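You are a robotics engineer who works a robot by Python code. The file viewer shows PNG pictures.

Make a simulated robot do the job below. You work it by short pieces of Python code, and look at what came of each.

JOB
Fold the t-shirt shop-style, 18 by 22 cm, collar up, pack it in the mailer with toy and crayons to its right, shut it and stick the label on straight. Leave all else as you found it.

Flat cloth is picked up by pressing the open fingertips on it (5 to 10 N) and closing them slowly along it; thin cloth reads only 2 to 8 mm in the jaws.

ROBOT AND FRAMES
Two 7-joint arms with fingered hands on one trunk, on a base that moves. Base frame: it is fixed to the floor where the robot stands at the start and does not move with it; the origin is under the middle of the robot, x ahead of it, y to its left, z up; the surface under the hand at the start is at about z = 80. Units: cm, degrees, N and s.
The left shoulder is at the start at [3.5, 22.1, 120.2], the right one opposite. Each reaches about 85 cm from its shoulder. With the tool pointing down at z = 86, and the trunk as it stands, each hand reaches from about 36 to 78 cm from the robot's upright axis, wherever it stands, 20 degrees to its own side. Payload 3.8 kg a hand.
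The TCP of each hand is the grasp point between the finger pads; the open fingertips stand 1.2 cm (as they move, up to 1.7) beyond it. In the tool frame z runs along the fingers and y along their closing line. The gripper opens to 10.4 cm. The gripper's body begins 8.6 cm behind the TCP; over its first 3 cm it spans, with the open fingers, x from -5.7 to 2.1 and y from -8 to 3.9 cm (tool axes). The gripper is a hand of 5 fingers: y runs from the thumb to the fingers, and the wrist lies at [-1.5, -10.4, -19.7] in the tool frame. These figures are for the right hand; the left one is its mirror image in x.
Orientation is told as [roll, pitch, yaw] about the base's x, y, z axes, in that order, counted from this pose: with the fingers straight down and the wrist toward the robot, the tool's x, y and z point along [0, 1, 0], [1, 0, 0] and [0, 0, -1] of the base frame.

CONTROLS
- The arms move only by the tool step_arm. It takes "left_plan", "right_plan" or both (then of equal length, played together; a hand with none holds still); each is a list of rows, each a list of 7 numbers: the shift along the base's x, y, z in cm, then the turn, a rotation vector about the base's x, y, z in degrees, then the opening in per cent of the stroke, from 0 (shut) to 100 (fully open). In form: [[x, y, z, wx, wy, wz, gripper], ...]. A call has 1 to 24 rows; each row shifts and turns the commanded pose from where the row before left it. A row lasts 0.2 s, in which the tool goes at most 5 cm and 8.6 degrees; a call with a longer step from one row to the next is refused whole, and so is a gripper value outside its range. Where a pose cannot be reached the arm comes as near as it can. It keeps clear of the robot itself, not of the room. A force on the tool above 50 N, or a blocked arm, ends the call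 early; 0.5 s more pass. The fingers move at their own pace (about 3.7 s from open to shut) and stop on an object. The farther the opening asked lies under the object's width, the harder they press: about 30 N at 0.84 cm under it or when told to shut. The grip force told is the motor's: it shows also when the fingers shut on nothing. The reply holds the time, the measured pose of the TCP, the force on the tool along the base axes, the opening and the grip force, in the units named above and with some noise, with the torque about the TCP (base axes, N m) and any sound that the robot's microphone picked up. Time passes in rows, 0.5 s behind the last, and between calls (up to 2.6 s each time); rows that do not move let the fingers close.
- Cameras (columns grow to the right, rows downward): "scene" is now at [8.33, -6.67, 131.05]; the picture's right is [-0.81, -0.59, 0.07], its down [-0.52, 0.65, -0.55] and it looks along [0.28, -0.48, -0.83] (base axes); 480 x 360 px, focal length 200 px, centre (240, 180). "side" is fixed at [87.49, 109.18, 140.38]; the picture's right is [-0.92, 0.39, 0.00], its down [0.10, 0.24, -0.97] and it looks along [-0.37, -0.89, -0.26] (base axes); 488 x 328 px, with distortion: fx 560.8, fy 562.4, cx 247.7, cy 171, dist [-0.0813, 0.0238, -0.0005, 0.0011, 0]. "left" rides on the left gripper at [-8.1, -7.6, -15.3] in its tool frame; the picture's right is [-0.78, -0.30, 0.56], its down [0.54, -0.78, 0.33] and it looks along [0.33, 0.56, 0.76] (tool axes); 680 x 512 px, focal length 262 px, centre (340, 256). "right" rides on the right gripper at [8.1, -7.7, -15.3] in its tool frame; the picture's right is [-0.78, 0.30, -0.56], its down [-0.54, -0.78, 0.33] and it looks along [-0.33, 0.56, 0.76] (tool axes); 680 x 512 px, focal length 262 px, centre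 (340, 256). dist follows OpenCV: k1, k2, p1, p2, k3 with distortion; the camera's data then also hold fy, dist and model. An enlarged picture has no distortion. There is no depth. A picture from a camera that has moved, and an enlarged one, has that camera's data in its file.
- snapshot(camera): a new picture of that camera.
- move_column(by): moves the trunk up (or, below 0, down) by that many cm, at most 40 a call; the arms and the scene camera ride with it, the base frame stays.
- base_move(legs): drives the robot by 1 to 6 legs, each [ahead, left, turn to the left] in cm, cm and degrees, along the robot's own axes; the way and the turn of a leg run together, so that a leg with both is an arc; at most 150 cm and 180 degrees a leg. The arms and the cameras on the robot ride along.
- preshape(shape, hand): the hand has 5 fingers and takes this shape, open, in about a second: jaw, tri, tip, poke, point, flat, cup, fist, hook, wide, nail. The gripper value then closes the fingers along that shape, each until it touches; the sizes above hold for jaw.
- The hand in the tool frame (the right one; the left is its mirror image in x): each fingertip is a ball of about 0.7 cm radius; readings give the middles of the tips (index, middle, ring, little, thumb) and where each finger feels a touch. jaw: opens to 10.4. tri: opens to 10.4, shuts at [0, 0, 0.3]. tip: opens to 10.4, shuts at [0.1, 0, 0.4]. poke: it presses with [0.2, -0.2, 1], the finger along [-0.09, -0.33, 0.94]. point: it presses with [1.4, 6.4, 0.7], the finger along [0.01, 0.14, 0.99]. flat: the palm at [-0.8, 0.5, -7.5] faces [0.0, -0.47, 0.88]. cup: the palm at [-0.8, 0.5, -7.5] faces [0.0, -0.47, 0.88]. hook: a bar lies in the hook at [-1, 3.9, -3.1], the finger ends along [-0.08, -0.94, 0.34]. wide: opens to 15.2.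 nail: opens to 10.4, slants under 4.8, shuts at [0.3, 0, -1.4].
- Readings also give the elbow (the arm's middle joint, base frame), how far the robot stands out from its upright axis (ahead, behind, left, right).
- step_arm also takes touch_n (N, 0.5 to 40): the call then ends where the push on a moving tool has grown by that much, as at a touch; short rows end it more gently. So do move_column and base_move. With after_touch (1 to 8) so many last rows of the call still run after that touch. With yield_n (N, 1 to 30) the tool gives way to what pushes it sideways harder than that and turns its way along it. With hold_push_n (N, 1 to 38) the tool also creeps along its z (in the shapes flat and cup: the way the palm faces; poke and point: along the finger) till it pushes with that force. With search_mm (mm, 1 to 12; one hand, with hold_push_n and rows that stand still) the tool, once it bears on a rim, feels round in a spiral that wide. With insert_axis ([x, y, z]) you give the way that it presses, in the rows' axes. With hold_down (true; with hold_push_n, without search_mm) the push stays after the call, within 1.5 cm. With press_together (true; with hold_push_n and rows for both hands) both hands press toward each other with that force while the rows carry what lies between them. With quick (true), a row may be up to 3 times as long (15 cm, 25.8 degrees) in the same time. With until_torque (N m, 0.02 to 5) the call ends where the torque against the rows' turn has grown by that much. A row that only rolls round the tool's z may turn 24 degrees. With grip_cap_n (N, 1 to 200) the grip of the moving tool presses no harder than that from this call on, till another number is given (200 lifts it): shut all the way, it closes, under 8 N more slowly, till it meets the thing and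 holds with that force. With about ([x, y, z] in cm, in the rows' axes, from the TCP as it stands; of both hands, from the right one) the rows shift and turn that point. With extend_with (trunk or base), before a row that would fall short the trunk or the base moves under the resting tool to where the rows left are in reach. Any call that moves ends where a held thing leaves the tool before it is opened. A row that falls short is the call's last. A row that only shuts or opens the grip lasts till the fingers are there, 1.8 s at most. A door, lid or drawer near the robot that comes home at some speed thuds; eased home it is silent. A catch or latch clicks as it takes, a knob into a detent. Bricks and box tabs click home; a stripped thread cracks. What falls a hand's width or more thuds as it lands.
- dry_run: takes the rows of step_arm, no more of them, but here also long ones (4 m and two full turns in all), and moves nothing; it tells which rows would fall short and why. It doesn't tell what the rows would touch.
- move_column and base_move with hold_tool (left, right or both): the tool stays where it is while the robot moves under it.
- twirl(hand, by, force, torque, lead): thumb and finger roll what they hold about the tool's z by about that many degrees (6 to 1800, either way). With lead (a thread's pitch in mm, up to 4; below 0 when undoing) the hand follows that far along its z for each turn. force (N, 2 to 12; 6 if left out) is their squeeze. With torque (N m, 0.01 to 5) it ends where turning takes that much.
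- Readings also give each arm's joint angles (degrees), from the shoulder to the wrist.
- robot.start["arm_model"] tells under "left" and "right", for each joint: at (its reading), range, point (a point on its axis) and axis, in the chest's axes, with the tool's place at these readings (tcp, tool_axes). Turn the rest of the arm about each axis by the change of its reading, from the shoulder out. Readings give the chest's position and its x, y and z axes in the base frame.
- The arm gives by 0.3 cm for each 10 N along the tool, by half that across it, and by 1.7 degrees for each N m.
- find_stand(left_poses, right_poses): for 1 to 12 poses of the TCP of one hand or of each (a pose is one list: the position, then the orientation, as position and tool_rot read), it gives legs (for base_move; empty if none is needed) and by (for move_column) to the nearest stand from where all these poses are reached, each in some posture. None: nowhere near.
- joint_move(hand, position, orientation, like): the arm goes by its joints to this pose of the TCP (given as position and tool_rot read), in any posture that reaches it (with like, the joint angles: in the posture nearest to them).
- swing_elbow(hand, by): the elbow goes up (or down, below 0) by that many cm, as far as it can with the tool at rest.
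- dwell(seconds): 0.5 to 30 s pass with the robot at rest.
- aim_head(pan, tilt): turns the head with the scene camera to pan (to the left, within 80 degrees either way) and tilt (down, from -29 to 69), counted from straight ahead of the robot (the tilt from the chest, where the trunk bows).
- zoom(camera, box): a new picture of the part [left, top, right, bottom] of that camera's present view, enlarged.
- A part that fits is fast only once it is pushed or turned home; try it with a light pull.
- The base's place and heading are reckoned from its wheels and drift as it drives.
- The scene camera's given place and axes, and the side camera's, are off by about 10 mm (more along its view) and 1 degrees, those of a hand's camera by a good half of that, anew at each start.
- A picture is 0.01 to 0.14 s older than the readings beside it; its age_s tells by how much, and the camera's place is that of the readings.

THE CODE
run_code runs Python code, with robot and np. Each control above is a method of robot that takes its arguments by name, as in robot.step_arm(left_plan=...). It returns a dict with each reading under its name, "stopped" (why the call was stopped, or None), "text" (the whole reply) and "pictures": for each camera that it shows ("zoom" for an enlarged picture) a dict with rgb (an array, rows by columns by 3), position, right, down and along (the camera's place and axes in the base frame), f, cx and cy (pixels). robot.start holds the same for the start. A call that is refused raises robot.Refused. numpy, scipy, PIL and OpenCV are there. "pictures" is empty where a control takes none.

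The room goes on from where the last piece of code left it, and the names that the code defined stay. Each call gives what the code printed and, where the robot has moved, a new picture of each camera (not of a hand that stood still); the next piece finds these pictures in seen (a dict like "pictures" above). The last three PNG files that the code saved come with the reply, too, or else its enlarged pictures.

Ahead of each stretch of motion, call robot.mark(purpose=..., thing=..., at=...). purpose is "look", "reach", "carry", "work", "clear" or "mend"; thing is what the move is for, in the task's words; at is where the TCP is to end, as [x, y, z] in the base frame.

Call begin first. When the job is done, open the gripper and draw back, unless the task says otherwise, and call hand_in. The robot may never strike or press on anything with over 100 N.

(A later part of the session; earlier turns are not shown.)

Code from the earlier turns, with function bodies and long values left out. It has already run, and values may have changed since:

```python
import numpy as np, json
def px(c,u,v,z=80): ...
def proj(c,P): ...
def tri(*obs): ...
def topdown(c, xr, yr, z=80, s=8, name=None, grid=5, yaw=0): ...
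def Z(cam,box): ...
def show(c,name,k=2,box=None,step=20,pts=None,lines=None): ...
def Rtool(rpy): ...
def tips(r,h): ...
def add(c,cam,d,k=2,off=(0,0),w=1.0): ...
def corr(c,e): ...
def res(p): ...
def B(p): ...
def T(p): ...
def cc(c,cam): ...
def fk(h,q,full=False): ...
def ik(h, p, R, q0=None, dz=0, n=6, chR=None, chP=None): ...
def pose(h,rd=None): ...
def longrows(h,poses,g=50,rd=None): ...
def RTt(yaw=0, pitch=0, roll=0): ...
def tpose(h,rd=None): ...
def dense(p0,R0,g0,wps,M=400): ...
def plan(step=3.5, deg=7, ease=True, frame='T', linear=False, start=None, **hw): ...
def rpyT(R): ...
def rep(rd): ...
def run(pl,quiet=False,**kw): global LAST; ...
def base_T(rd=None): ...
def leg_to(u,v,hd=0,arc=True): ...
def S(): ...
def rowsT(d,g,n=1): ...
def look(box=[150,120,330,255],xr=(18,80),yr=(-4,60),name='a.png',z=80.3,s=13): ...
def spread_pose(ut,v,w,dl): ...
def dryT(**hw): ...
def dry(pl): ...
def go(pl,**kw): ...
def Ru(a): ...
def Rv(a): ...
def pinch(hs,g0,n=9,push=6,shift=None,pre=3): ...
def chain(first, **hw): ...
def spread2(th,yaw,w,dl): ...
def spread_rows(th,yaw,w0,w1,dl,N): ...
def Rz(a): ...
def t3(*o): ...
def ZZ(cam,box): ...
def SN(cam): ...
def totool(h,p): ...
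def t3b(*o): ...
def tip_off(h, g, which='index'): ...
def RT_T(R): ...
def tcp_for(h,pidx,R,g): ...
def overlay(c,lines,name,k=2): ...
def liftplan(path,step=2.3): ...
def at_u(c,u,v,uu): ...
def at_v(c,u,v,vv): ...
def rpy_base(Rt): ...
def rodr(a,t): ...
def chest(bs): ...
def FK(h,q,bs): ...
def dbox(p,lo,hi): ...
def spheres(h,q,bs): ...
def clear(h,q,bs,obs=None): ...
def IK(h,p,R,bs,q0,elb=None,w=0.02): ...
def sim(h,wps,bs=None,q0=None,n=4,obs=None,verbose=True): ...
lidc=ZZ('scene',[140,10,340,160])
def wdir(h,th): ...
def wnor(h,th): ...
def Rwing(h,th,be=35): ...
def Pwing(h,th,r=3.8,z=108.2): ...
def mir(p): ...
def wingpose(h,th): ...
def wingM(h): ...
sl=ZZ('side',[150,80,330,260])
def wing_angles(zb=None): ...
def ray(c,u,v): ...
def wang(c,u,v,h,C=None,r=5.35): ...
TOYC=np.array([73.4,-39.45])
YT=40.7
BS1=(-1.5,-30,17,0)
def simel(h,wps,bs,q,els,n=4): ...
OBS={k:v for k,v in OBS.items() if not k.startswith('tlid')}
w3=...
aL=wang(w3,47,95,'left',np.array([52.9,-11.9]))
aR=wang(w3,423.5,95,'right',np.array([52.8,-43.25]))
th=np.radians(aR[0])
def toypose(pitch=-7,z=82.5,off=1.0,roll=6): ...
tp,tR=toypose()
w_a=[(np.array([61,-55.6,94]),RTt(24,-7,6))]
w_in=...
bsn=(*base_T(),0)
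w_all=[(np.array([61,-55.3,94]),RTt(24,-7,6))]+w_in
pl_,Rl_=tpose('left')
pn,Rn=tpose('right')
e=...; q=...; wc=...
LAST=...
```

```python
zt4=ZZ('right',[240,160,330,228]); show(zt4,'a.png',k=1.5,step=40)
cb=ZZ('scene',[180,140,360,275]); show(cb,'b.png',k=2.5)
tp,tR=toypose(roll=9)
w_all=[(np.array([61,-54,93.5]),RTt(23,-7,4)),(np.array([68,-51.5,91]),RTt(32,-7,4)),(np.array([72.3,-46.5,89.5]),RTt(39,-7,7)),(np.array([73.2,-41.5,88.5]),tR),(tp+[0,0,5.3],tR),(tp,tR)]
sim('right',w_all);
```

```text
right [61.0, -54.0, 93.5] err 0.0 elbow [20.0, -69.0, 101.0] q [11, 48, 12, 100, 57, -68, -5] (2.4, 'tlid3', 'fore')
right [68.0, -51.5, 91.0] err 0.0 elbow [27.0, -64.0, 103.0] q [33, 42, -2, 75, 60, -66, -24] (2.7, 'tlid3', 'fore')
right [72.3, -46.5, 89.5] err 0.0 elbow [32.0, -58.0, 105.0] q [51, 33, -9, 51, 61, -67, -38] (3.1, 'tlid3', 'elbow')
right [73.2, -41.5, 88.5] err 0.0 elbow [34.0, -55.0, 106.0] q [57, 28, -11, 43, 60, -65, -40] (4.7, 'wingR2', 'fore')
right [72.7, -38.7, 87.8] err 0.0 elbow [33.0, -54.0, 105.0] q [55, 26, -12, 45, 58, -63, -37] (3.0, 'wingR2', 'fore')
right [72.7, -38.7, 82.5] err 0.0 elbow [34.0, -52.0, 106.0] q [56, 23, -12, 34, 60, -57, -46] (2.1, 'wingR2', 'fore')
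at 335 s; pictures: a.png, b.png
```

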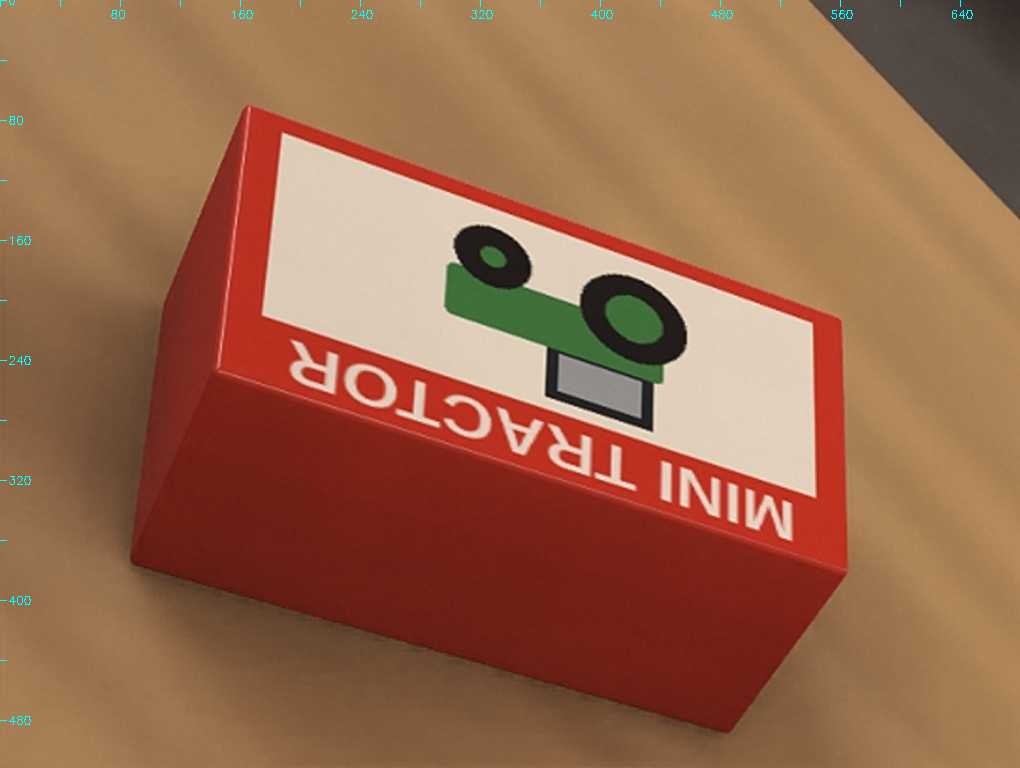

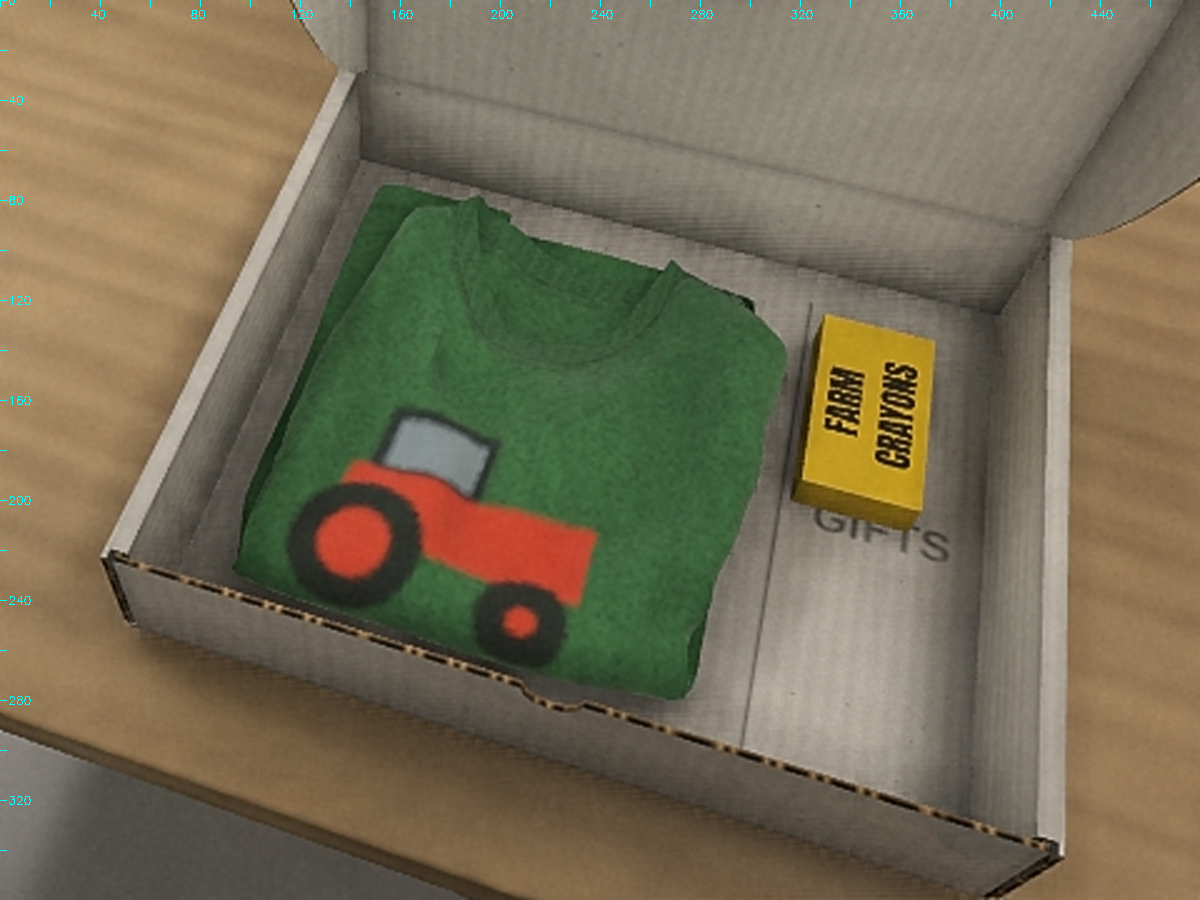

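```python
P=np.array([T(px(zt4,u,v,83.75)) for u,v in [(165,70),(561,213),(566,382),(144.5,247)]]); print('toy',np.round(P[:,:2],2).tolist(),np.round(P.mean(0),2),np.degrees(np.arctan2(*(P[1]-P[0]+P[2]-P[3])[1::-1])))
BX=np.array([T(px(cb,u,v,86.1)) for u,v in [(40.5,222),(135,28.5),(428.5,96),(425.5,342)]]); print('box',np.round(BX[:,:2],2).tolist())
print('crayons',[np.round(T(px(cb,u,v,82.35)),2)[:2].tolist() for u,v in [(319.5,193),(368,205)]],'line',np.round(T(px(cb,297,297,80)),2),'shirt',np.round(T(px(cb,280,262,80.7)),2),np.round(T(px(cb,314,142,83)),2))
TOYC=P.mean(0)[:2]; YT=90+np.degrees(np.arctan2(*(P[1]-P[0]+P[2]-P[3])[1::-1]))
tp,tR=toypose(roll=9)
robot.mark(purpose='reach',thing='toy',at=B(tp).tolist())
go(plan(right=[(w[0],w[1],76) for w in w_all[:2]],step=2.2))
cl=clear('right',LAST['right_joint angles'],(*base_T(),0)); print(np.round(T(np.array(LAST['right_elbow'])),1),cl)
w2_=[w_all[2],(tp+[0.5,-2.8,6],tR),(tp+[0,0,4.8],tR)]
sim('right',w2_+[(tp,tR)])
if cl[0]>1.8:
    go(plan(right=[(w[0],w[1],76) for w in w2_],step=2.0))
    print(np.round(T(np.array(LAST['right_elbow'])),1),clear('right',LAST['right_joint angles'],(*base_T(),0)))
```

```text
toy [[72.65, -34.54], [78.52, -41.31], [74.77, -44.52], [68.93, -37.72]] [ 73.72 -39.52  83.75] -49.21952723315505
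box [[25.86, -10.67], [52.25, -10.32], [52.88, -44.29], [26.29, -44.64]]
crayons [[39.38, -35.21], [39.59, -40.13]] line [ 28.91 -35.12  80.  ] shirt [ 31.5  -32.86  80.7 ] [ 45.07 -33.65  83.  ]
9 rows: every row is in reach
  left T [ 41.01  -0.88 111.93] rpy [ -4.7 -14.3   5.2] F [-0.25 -0.19 -0.4 ] w 4.68 gf 0.0
  right T [ 67.99 -51.51  90.97] rpy [ 4.2 -6.8 31.9] F [-0.1  -0.03 -0.6 ] w 8.05 gf 0.0
  t 337.6 stopped None ["right joints allow a turn about the tool's z of: [140.0, -50.0]"]
[ 26.7 -64.5 102.8] (3.0, 'tlid3', 'elbow')
right [72.3, -46.5, 89.5] err 0.0 elbow [32.0, -58.0, 105.0] q [51, 34, -10, 51, 63, -66, -38] (2.8, 'tlid3', 'elbow')
right [73.6, -41.6, 88.5] err 0.0 elbow [34.0, -55.0, 107.0] q [58, 28, -13, 40, 62, -64, -41] (4.7, 'wingR2', 'fore')
right [73.1, -38.8, 87.3] err 0.0 elbow [34.0, -54.0, 106.0] q [57, 26, -14, 42, 60, -62, -38] (2.9, 'wingR2', 'fore')
right [73.1, -38.8, 82.5] err 0.0 elbow [34.0, -52.0, 106.0] q [58, 23, -13, 31, 62, -56, -47] (2.0, 'wingR2', 'fore')
9 rows: every row is in reach
  left T [ 41.03  -0.87 111.92] rpy [ -4.7 -14.2   5.2] F [-0.1  -0.03 -0.4 ] w 4.68 gf 0.1
  right T [ 73.11 -38.8   87.27] rpy [ 8.7 -7.  40.9] F [ 0.1   0.35 -0.6 ] w 8.05 gf 0.1
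  t 340.1 stopped None ["right joints allow a turn about the tool's z of: [100.0, -10.0]"]
[ 33.7 -54.  105.7] (2.7, 'wingR2', 'fore')
at 340 s; pictures: scene, right, side
```

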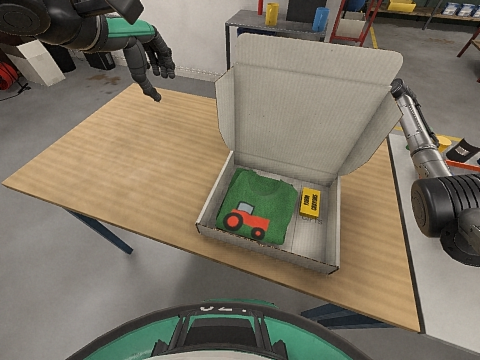

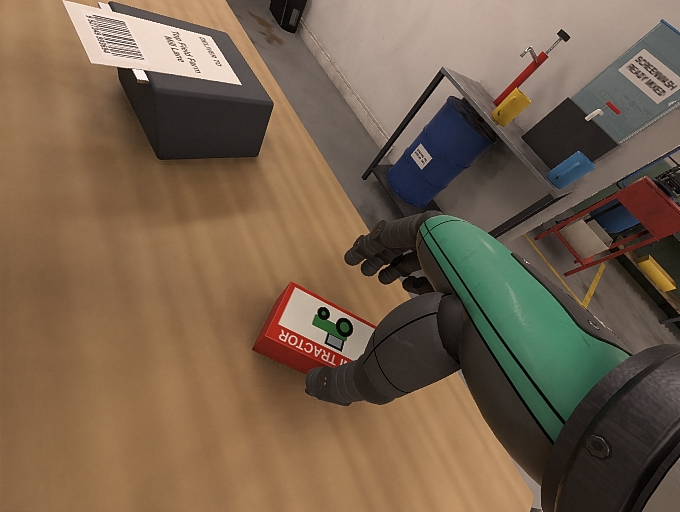

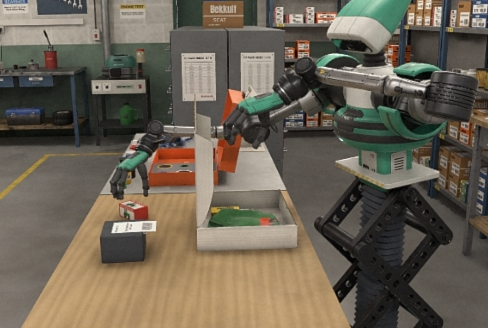

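```python
s=S(); R_=s['right']
print([np.round(T(px(R_,u,v,83.75)),2)[:2].tolist() for u,v in [(291,282),(266,334)]])
ZL1=ZZ('right',[50,0,290,180]); show(ZL1,'a.png',k=1.6,step=40)
tp[2]=82.6
pl=plan(right=[(tp,tR,66)],step=1.2); pl['right_plan']+=rowsT([0,0,0],35,1)
go(pl,grip_cap_n=12)
print(np.round(T(np.array(LAST['right_elbow'])),1),clear('right',LAST['right_joint angles'],(*base_T(),0)))
```

```text
[[72.5, -34.49], [68.96, -37.52]]
6 rows: every row is in reach
  left T [ 41.03  -0.87 111.92] rpy [ -4.7 -14.2   5.2] F [-0.16 -0.16 -0.4 ] w 4.68 gf 0.0
  right T [ 73.05 -38.71  82.64] rpy [ 9.1 -7.2 40.9] F [-0.32  0.   -0.4 ] w 4.39 gf 12.1
  t 342.8 stopped None ['right_touch: [[0.59, 2.43, 0.29], [-1.1, 2.33, 0.29], [-2.86, 2.11, -0.01], [-4.23, 2.2, -1.33], [0.13, -2.76, 0.31]]', "right joints allow a turn about the tool's z of: [100.0, 0.0]"]
[ 34.  -52.4 105.8] (1.9, 'wingR2', 'fore')
at 343 s; pictures: scene, right, side, a.png
```

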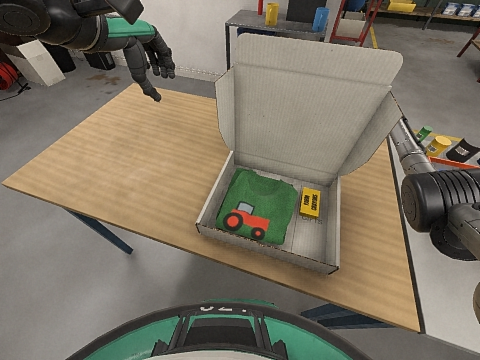

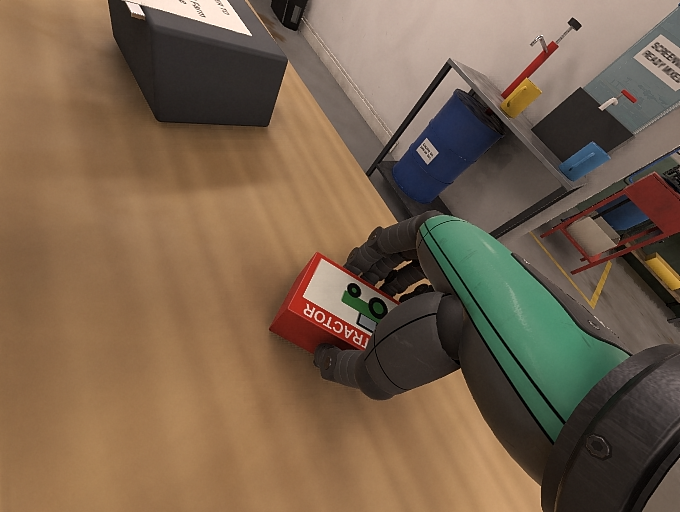

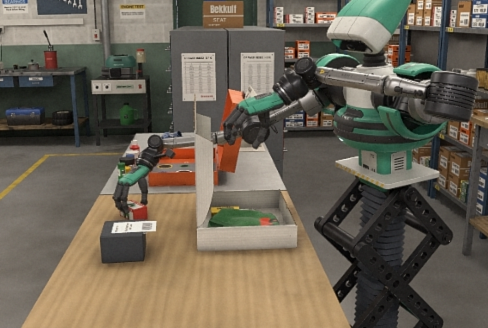

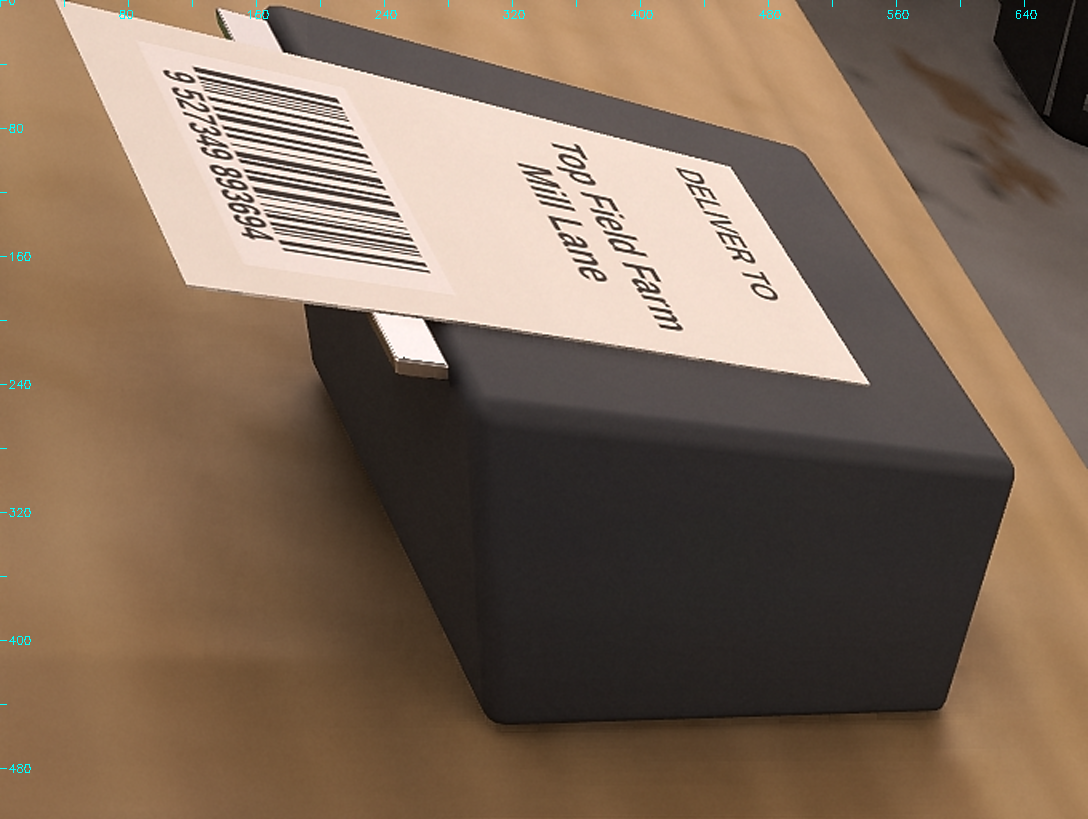

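```python
pg,Rg=tpose('right')
YB=0.9  # mailer's turn on the table
Rplace=rodr(np.array([0,0,1.]),np.radians(90+YB-YT))@Rg
PP=np.array([32.7,-37.7,82.95])
w_out=[(pg+[0,0,4.6],Rg),(pg+[0.5,-2.9,6],Rg),(np.array([72.3,-46.5,89.5]),RTt(39,-7,7)),(np.array([68,-51.5,91]),RTt(32,-7,4)),(np.array([61,-53.8,92]),RTt(24,-7,4)),(np.array([52,-53.5,92]),RTt(24,-7,4)),(np.array([43,-51,92]),RTt(40,-7,6)),(np.array([36,-44.5,91.5]),RTt(68,-7,8)),(PP+[0,0,7.5],Rplace),(PP,Rplace)]
sim('right',w_out)
print(dryT(right=w_out))
```

```text
right [73.1, -38.7, 87.2] err 0.0 elbow [34.0, -54.0, 106.0] q [57, 26, -14, 42, 60, -62, -39] (2.2, 'wingR2', 'fore')
right [73.6, -41.6, 88.6] err 0.0 elbow [34.0, -55.0, 107.0] q [58, 28, -13, 40, 62, -64, -41] (3.4, 'wingR2', 'fore')
right [72.3, -46.5, 89.5] err 0.0 elbow [32.0, -58.0, 105.0] q [51, 34, -10, 51, 62, -66, -38] (5.0, 'tlid3', 'elbow')
right [68.0, -51.5, 91.0] err 0.0 elbow [27.0, -64.0, 103.0] q [33, 43, -3, 75, 60, -66, -23] (2.9, 'tlid3', 'elbow')
right [61.0, -53.8, 92.0] err 0.0 elbow [20.0, -68.0, 101.0] q [11, 46, 12, 98, 56, -67, -7] (2.8, 'wingR2', 'cam')
right [52.0, -53.5, 92.0] err 0.0 elbow [12.0, -69.0, 99.0] q [-10, 40, 27, 119, 55, -70, -4] (3.0, 'wingR2', 'cam')
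right [43.0, -51.0, 92.0] err 0.0 elbow [5.0, -69.0, 99.0] q [-23, 34, 36, 130, 69, -74, -20] (3.6, 'wingR2', 'knuck')
right [36.0, -44.5, 91.5] err 0.0 elbow [6.0, -70.0, 100.0] q [-24, 38, 29, 133, 82, -81, -36] (3.4, 'wingR2', 'knuck')
right [32.7, -37.7, 90.4] err 0.0 elbow [12.0, -69.0, 99.0] q [-10, 43, 8, 130, 86, -85, -43] (6.1, 'wingR2', 'knuck')
right [32.7, -37.7, 83.0] err 0.0 elbow [10.0, -69.0, 98.0] q [-14, 40, 2, 123, 80, -79, -53] (6.7, 'wingR2', 'wrist')
every row is in reach
at 343 s; pictures: scene, side
```

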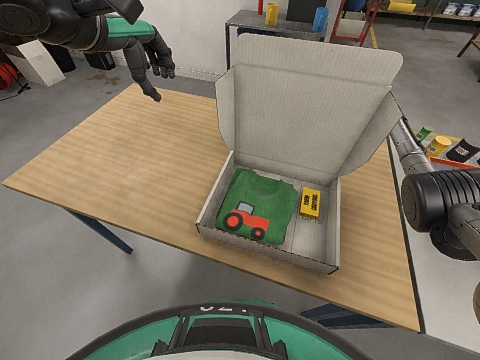

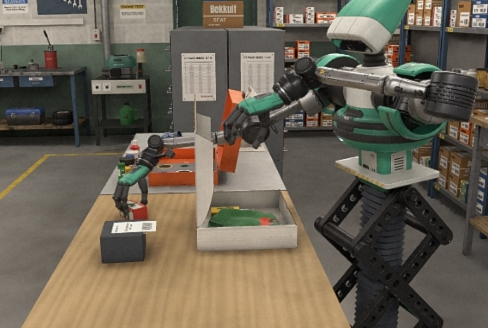

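```python
robot.mark(purpose='carry',thing='toy',at=B(PP).tolist())
go(plan(right=[(w[0],w[1],35) for w in w_out[:4]],step=2.3))
cl=clear('right',LAST['right_joint angles'],(*base_T(),0)); print(np.round(T(np.array(LAST['right_elbow'])),1),cl)
if cl[0]>2 and LAST['right_grip_width']>4:
    pl=plan(right=[(w[0],w[1],35) for w in w_out[4:9]],step=2.8); print(len(pl['right_plan']))
    go(pl); print(np.round(T(np.array(LAST['right_elbow'])),1))
    cb=ZZ('scene',[215,150,365,275]); show(cb,'a.png',k=2)
```

```text
10 rows: every row is in reach
  left T [ 41.    -0.88 111.92] rpy [ -4.7 -14.2   5.2] F [-0.41 -0.03 -0.4 ] w 4.68 gf 0.0
  right T [ 67.95 -51.48  91.  ] rpy [ 4.2 -7.  31.9] F [ 0.19  0.06 -0.8 ] w 4.34 gf 12.2
  t 345.2 stopped None ['right_touch: [[0.53, 2.32, 0.34], [-1.15, 2.19, 0.32], [-2.75, 2.19, -0.02], [-4.28, 2.18, -1.29], [-0.05, -2.68, 0.42]]', "right joints allow a turn about the tool's z of: [140.0, -50.0]"]
[ 26.6 -64.6 102.9] (3.0, 'tlid3', 'elbow')
18
18 rows: every row is in reach
  left T [ 41.03  -0.87 111.92] rpy [ -4.7 -14.3   5.2] F [-0.25 -0.19 -0.2 ] w 4.68 gf 0.1
  right T [ 32.71 -37.72  90.44] rpy [ 9.1 -6.8 91.2] F [ 0.57 -0.45 -0.9 ] w 4.33 gf 12.1
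  t 349.1 stopped None ['right_touch: [[0.54, 2.33, 0.38], [-1.01, 2.31, 0.25], [-2.72, 2.18, 0.0], [-4.38, 2.29, -1.28], [-0.02, -2.7, 0.36]]', "right joints allow a turn about the tool's z of: [30.0, -170.0]"]
[ 13.4 -71.7 101.8]
at 349 s; pictures: scene, right, side, a.png
```

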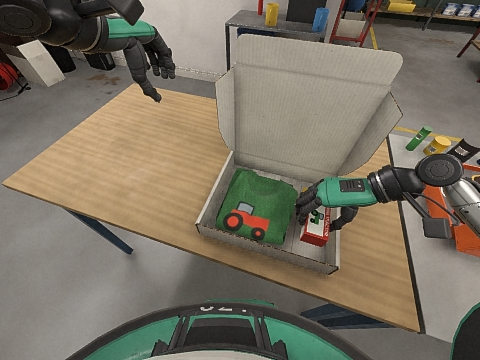

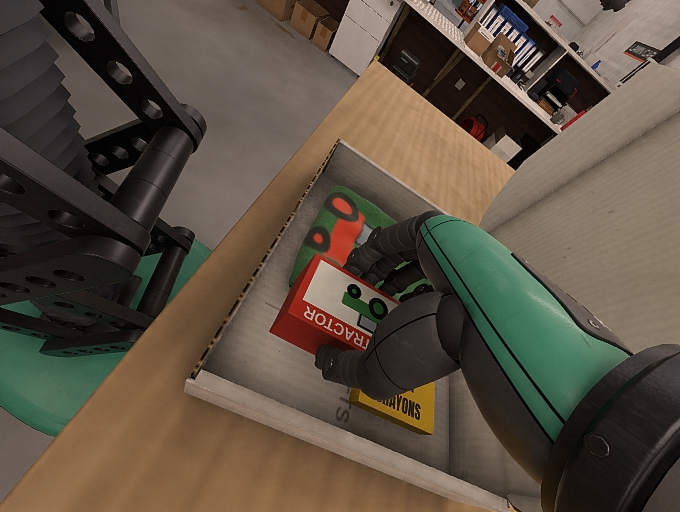

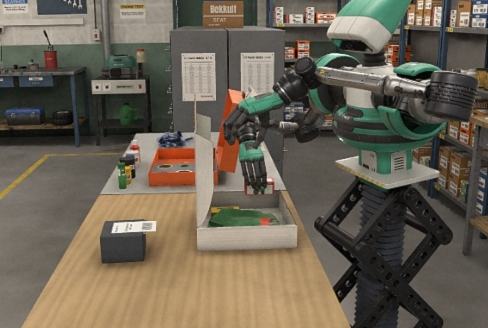

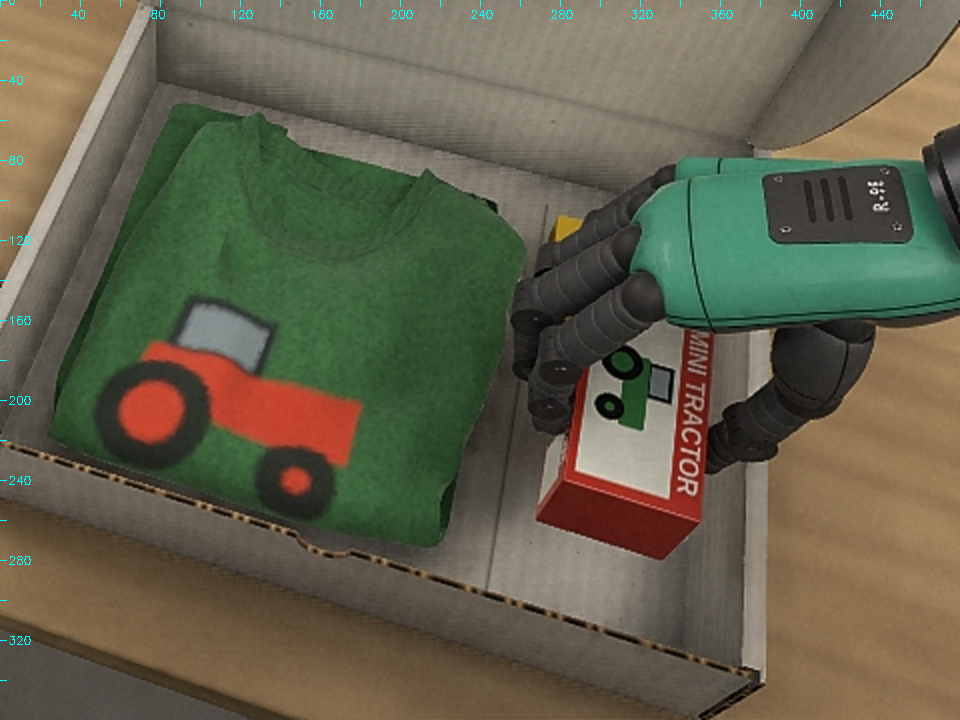

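```python
s=S(); R_=s['right']
print('MCP',t3((R_,376,378),(cb,403,190)),'IP',t3((R_,329,362),(cb,377,221)))
print('wall inner',[np.round(T(px(R_,u,v,86.1)),2)[:2].tolist() for u,v in [(203,371),(400,453)]],'outer',np.round(T(px(R_,188,381,86.1)),2),'scene',np.round(T(px(cb,372,300,86.1)),2))
print('toy near top',t3((R_,318,253),(cb,283,239)),t3((R_,298,319),(cb,350,260)),'crayons',np.round(T(px(R_,351,399,82.35)),2))
print(np.round(T(np.array(tips(LAST,'right'))),2))
```

```text
MCP (array([ 33.89, -42.46,  94.67]), array([0.18, 0.18])) IP (array([ 32.42, -41.77,  92.05]), array([0.17, 0.17]))
wall inner [[26.71, -43.59], [41.98, -43.36]] outer [ 26.27 -44.37  86.1 ] scene [ 29.16 -43.78  86.1 ]
toy near top (array([ 29.23, -35.39,  91.69]), array([0.06, 0.06])) (array([ 29.64, -40.23,  91.24]), array([0.29, 0.29])) crayons [ 39.   -40.37  82.35]
[[ 32.01 -34.96  90.45]
 [ 33.7  -34.87  90.18]
 [ 35.43 -34.94  90.31]
 [ 37.02 -34.9   91.28]
 [ 32.74 -40.87  89.84]]
at 349 s; pictures: none, as the robot has not moved
```

```python
PP=np.array([32.6,-37.55,82.95])
go(plan(right=[(PP+[0,0,0.55],Rplace,35)],step=1.6))
go({'right_plan':rowsT([0,0,-1.0],35,4)},touch_n=2.5)
pz=tpose('right')[0]; print(pz)
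if pz[2]<83.3:
    robot.mark(purpose='clear',thing='toy',at=B(pz+[0,0,6]).tolist())
    rows=rowsT([0,0,0],55,1)+rowsT([0,0.1,0.8],55,1)+rowsT([0,0.1,1.4],55,1)+rowsT([0,0,1.6],55,1)+rowsT([0,0,1.0],55,1)
    go({'right_plan':rows})
cb=ZZ('scene',[180,140,360,275]); show(cb,'a.png',k=2)
```

```text
6 rows: every row is in reach
  left T [ 41.01  -0.87 111.93] rpy [ -4.7 -14.3   5.2] F [-0.25 -0.19 -0.2 ] w 4.68 gf 0.0
  right T [ 32.61 -37.58  83.45] rpy [ 9.1 -7.7 90.6] F [ 0.13 -0.06 -1.4 ] w 4.33 gf 11.8
  t 350.7 stopped None ['right_touch: [[0.6, 2.29, 0.31], [-1.1, 2.34, 0.33], [-2.66, 2.21, 0.07], [-4.31, 2.29, -1.36], [-0.03, -2.75, 0.37]]', "right joints allow a turn about the tool's z of: [60.0, -170.0]"]
4 rows: every row is in reach
  left T [ 41.02  -0.88 111.91] rpy [ -4.7 -14.2   5.2] F [-0.41 -0.03 -0.3 ] w 4.68 gf 0.1
  right T [ 32.61 -37.59  83.16] rpy [ 9.1 -7.6 90.5] F [ 0.22 -0.03 -0.5 ] w 4.21 gf 11.9
  t 351.9 stopped stopped in row 4 (right hand): the force on the tool changed by as much as was asked; the commanded pose now lies on the row's line, as far along as the tool got ['right_touch: [[0.73, 2.34, 0.38], [-1.04, 2.34, 0.46], [-2.74, 2.18, -0.07], [-4.31, 2.29, -1.31], [0.0, -2.64, 0.43]]', "right joints allow a turn about the tool's z of: [70.0, -170.0]", "stopped in row 4 (right hand): the force on the tool changed by as much as was asked; the commanded pose now lies on the row's line, as far along as the tool got"]
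[ 32.61 -37.59  83.16]
5 rows: every row is in reach
  left T [ 41.01  -0.87 111.92] rpy [ -4.7 -14.3   5.2] F [-0.41 -0.03 -0.3 ] w 4.68 gf 0.0
  right T [ 32.54 -37.39  88.01] rpy [ 9.  -7.7 90.5] F [-0.03 -0.54 -0.7 ] w 5.78 gf 0.1
  t 354.2 stopped None ["right joints allow a turn about the tool's z of: [40.0, -170.0]"]
at 354 s; pictures: scene, right, side, a.png
```

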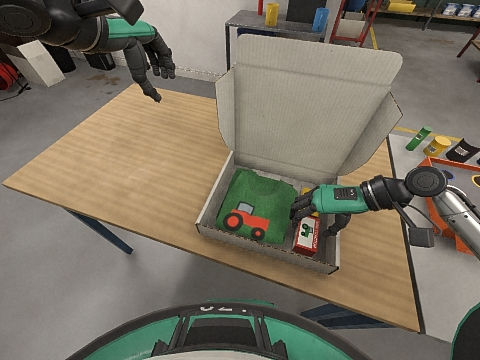

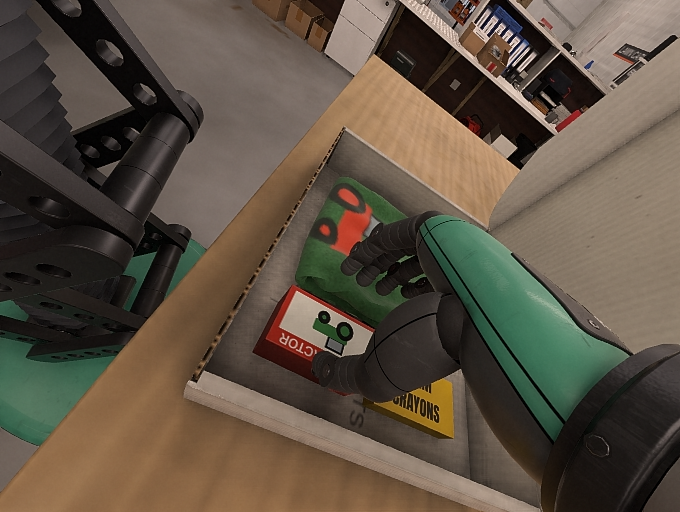

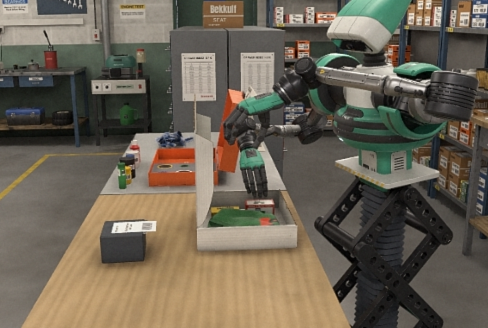

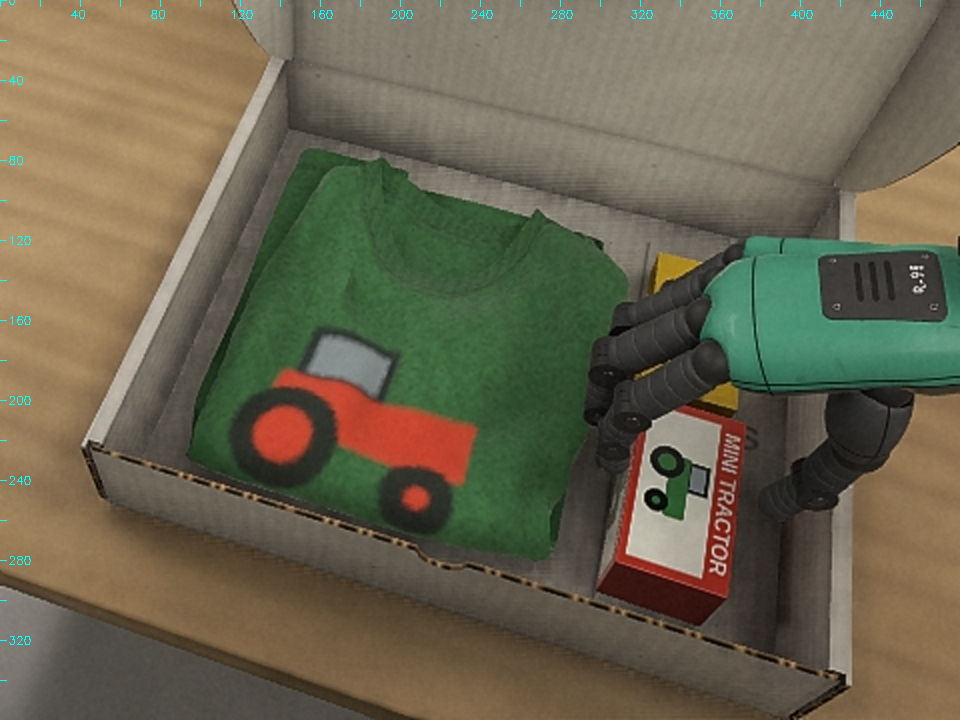

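```python
robot.mark(purpose='reach',thing='mailer lid flap',at=B([39,-40,104]).tolist())
wr=[([33.5,-37.6,94],RTt(82,-7,7),55),([39,-40,104],RTt(45,-7,2),55)]
sim('right',wr)
go(plan(right=wr,step=2.6))
LAST=robot.base_move(legs=[leg_to(-9.6,-27.4,0.8)],hold_tool='both'); rep(LAST); print(base_T())
print(np.round(T(np.array(LAST['right_elbow'])),1),np.round(T(np.array(LAST['left_elbow'])),1))
lidc=ZZ('scene',[130,0,350,230]); show(lidc,'a.png',k=2.5)
sl=ZZ('side',[165,85,235,175]); show(sl,'b.png',k=2)
```

```text
right [33.5, -37.6, 94.0] err 0.0 elbow [12.0, -72.0, 102.0] q [-14, 50, 14, 137, 86, -76, -31] (7.2, 'wingR2', 'wrist')
right [39.0, -40.0, 104.0] err 2.2 elbow [17.0, -71.0, 103.0] q [2, 53, 20, 142, 71, -85, 10] (2.5, 'wingR2', 'knuck')
9 rows: right hand would fall short: row 6, 7, 8 (row 6: joint 4 at its end (1 is at the shoulder); short by 1.0 cm and 4.0 degrees; the last pose is in reach with the trunk moved by 10.0 cm; with extend_with the robot looks for a place from which the rows are in reach)
Traceback (most recent call last):
  File "code162", line 4, in <module>
    go(plan(right=wr,step=2.6))
    ~~^^^^^^^^^^^^^^^^^^^^^^^^^
  File "code40", line 16, in go
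    assert dry(pl),'not run'
           ~~~^^^^
AssertionError: not run
at 354 s; pictures: scene, side
```

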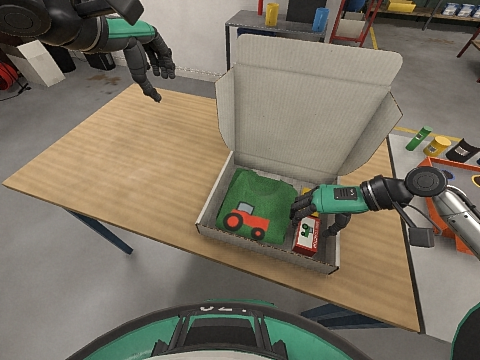

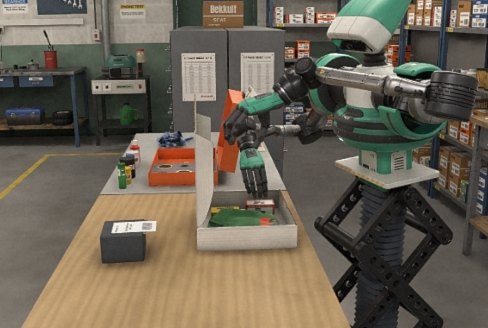

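```python
wr=[([33.5,-37.2,93],RTt(80,-6,6),55)]
go(plan(right=wr,step=2.2))
LAST=robot.base_move(legs=[leg_to(-9.6,-27.4,0.8)],hold_tool='both'); rep(LAST); print(base_T())
print(np.round(T(np.array(LAST['right_elbow'])),1),np.round(T(np.array(LAST['left_elbow'])),1))
lidc=ZZ('scene',[130,0,350,230]); show(lidc,'a.png',k=2.5)
sl=ZZ('side',[165,85,235,175]); show(sl,'b.png',k=2)
```

```text
4 rows: every row is in reach
  left T [ 41.02  -0.87 111.92] rpy [ -4.7 -14.2   5.2] F [-0.32  0.   -0.4 ] w 4.68 gf 0.1
  right T [ 33.57 -37.18  92.92] rpy [ 6.  -6.  80.3] F [-0.19 -0.38 -0.7 ] w 5.78 gf 0.0
  t 355.7 stopped None ["right joints allow a turn about the tool's z of: [10.0, -180.0]"]
  left T [ 41.47  -1.53 111.95] rpy [ -4.9 -14.2   4.4] F [-0.35  0.1  -0.3 ] w 4.68 gf 0.0
  right T [ 33.48 -37.76  92.91] rpy [ 6.1 -5.7 79.4] F [ 0.22 -0.35 -0.9 ] w 5.78 gf 0.0
  t 359.1 stopped None []
[ -9.26 -27.26  -0.3 ]
[  7.8 -65.8 100.1] [  2.6  22.6 123. ]
at 359 s; pictures: scene, right, left, side, a.png, b.png
```

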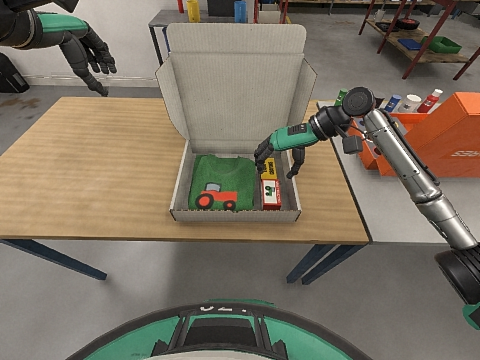

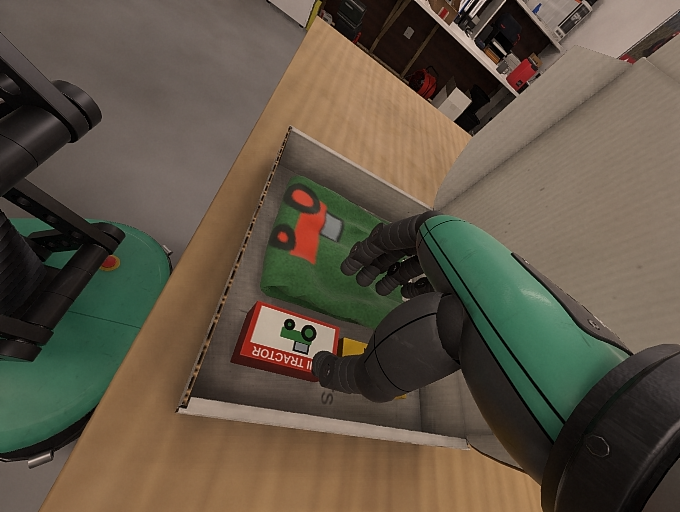

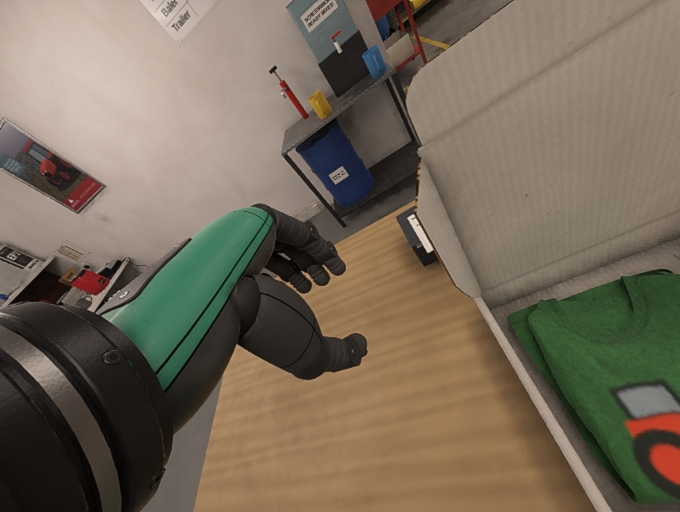

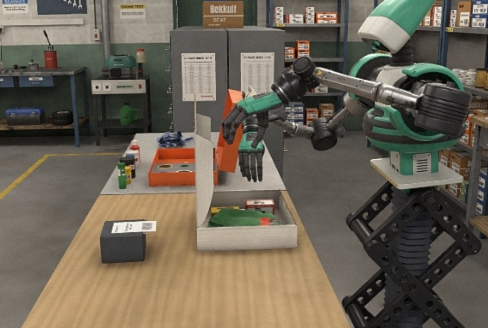

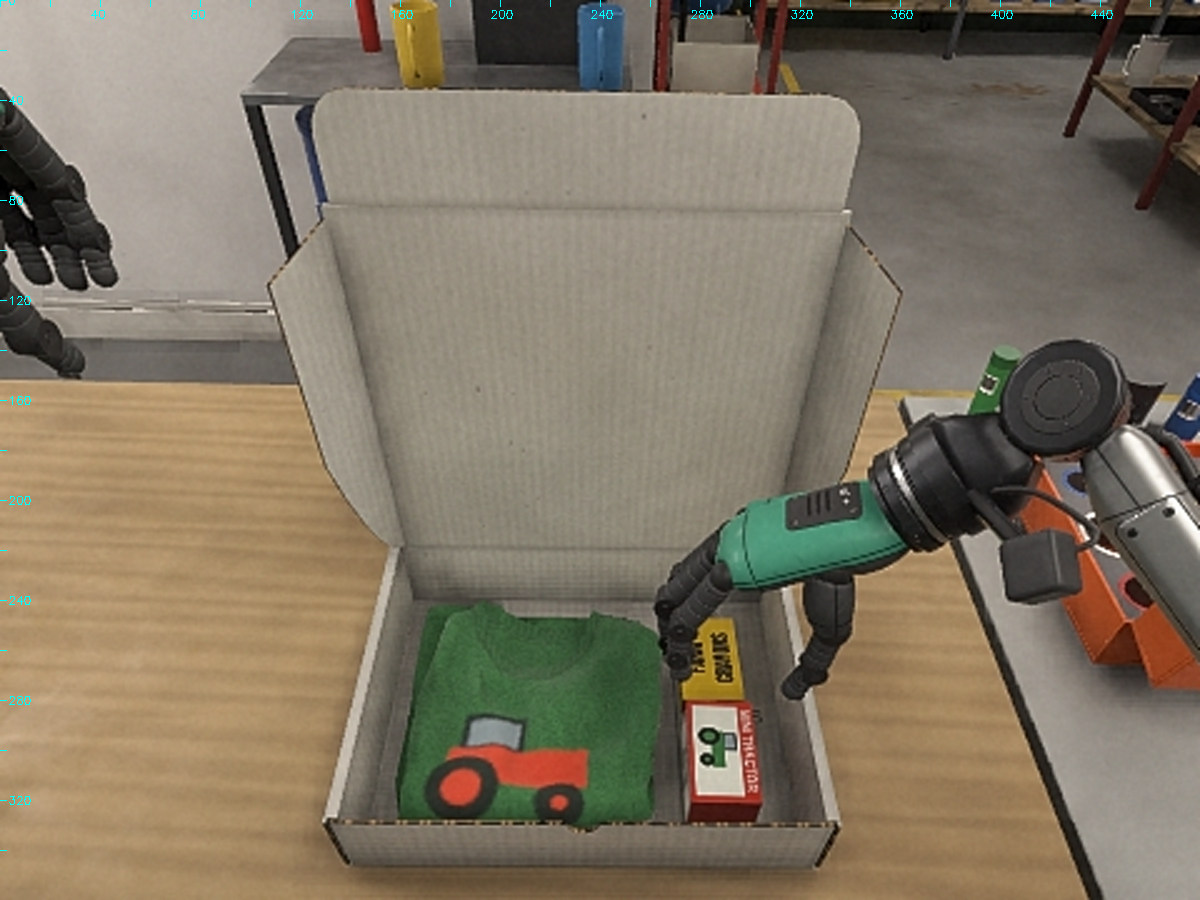

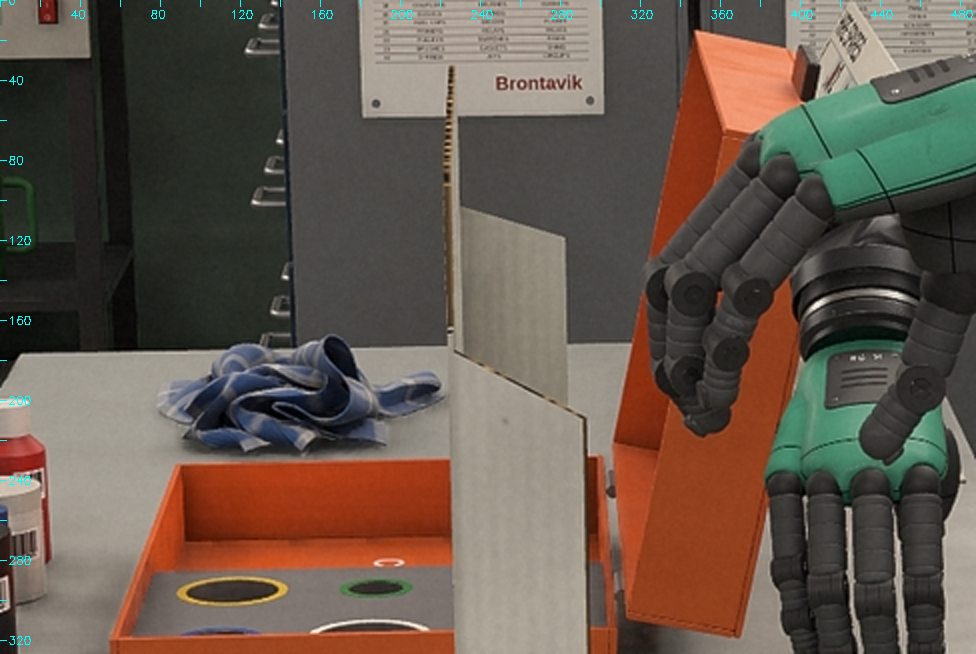

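```python
cb=ZZ('scene',[160,128,312,230]); show(cb,'a.png',k=2.5)
s=S(); L_,R_=s['left'],s['right']
print('scene box',[np.round(T(px(lidc,u,v,86.1)),2)[:2].tolist() for u,v in [(129,329),(156,218.5),(336,330.5)]])
print('right cam',[np.round(T(px(R_,u,v,86.1)),2)[:2].tolist() for u,v in [(175,412),(289,127),(468,447)]])
print('lidL',t3((lidc,129,81.5),(L_,419,146)),t3((lidc,129,81.5),(sl,225,164)))
print('wingL',t3((lidc,107.5,114),(sl,293,208)),'wingR',t3((lidc,361,117),(sl,283,119)))
print('lidR',at_u(lidc,340,84,53.1),'flap top',at_u(lidc,140,36,52.8),at_u(lidc,328,38,53.1))
```

```text
scene box [[25.95, -10.81], [52.71, -10.65], [26.15, -44.69]]
right cam [[26.02, -44.58], [26.07, -11.01], [53.12, -44.24]]
lidL (array([ 53.35, -11.94, 112.55]), array([0.24, 0.24])) (array([ 52.67, -12.01, 112.45]), array([0.1, 0.1]))
wingL (array([ 48.02,  -9.21, 109.85]), array([0.14, 0.14])) wingR (array([ 48.43, -46.2 , 109.74]), array([0.2, 0.2]))
lidR [ 53.1  -43.31 112.52] flap top [ 52.8  -14.96 118.02] [ 53.1  -40.21 118.07]
at 359 s; pictures: a.png
```

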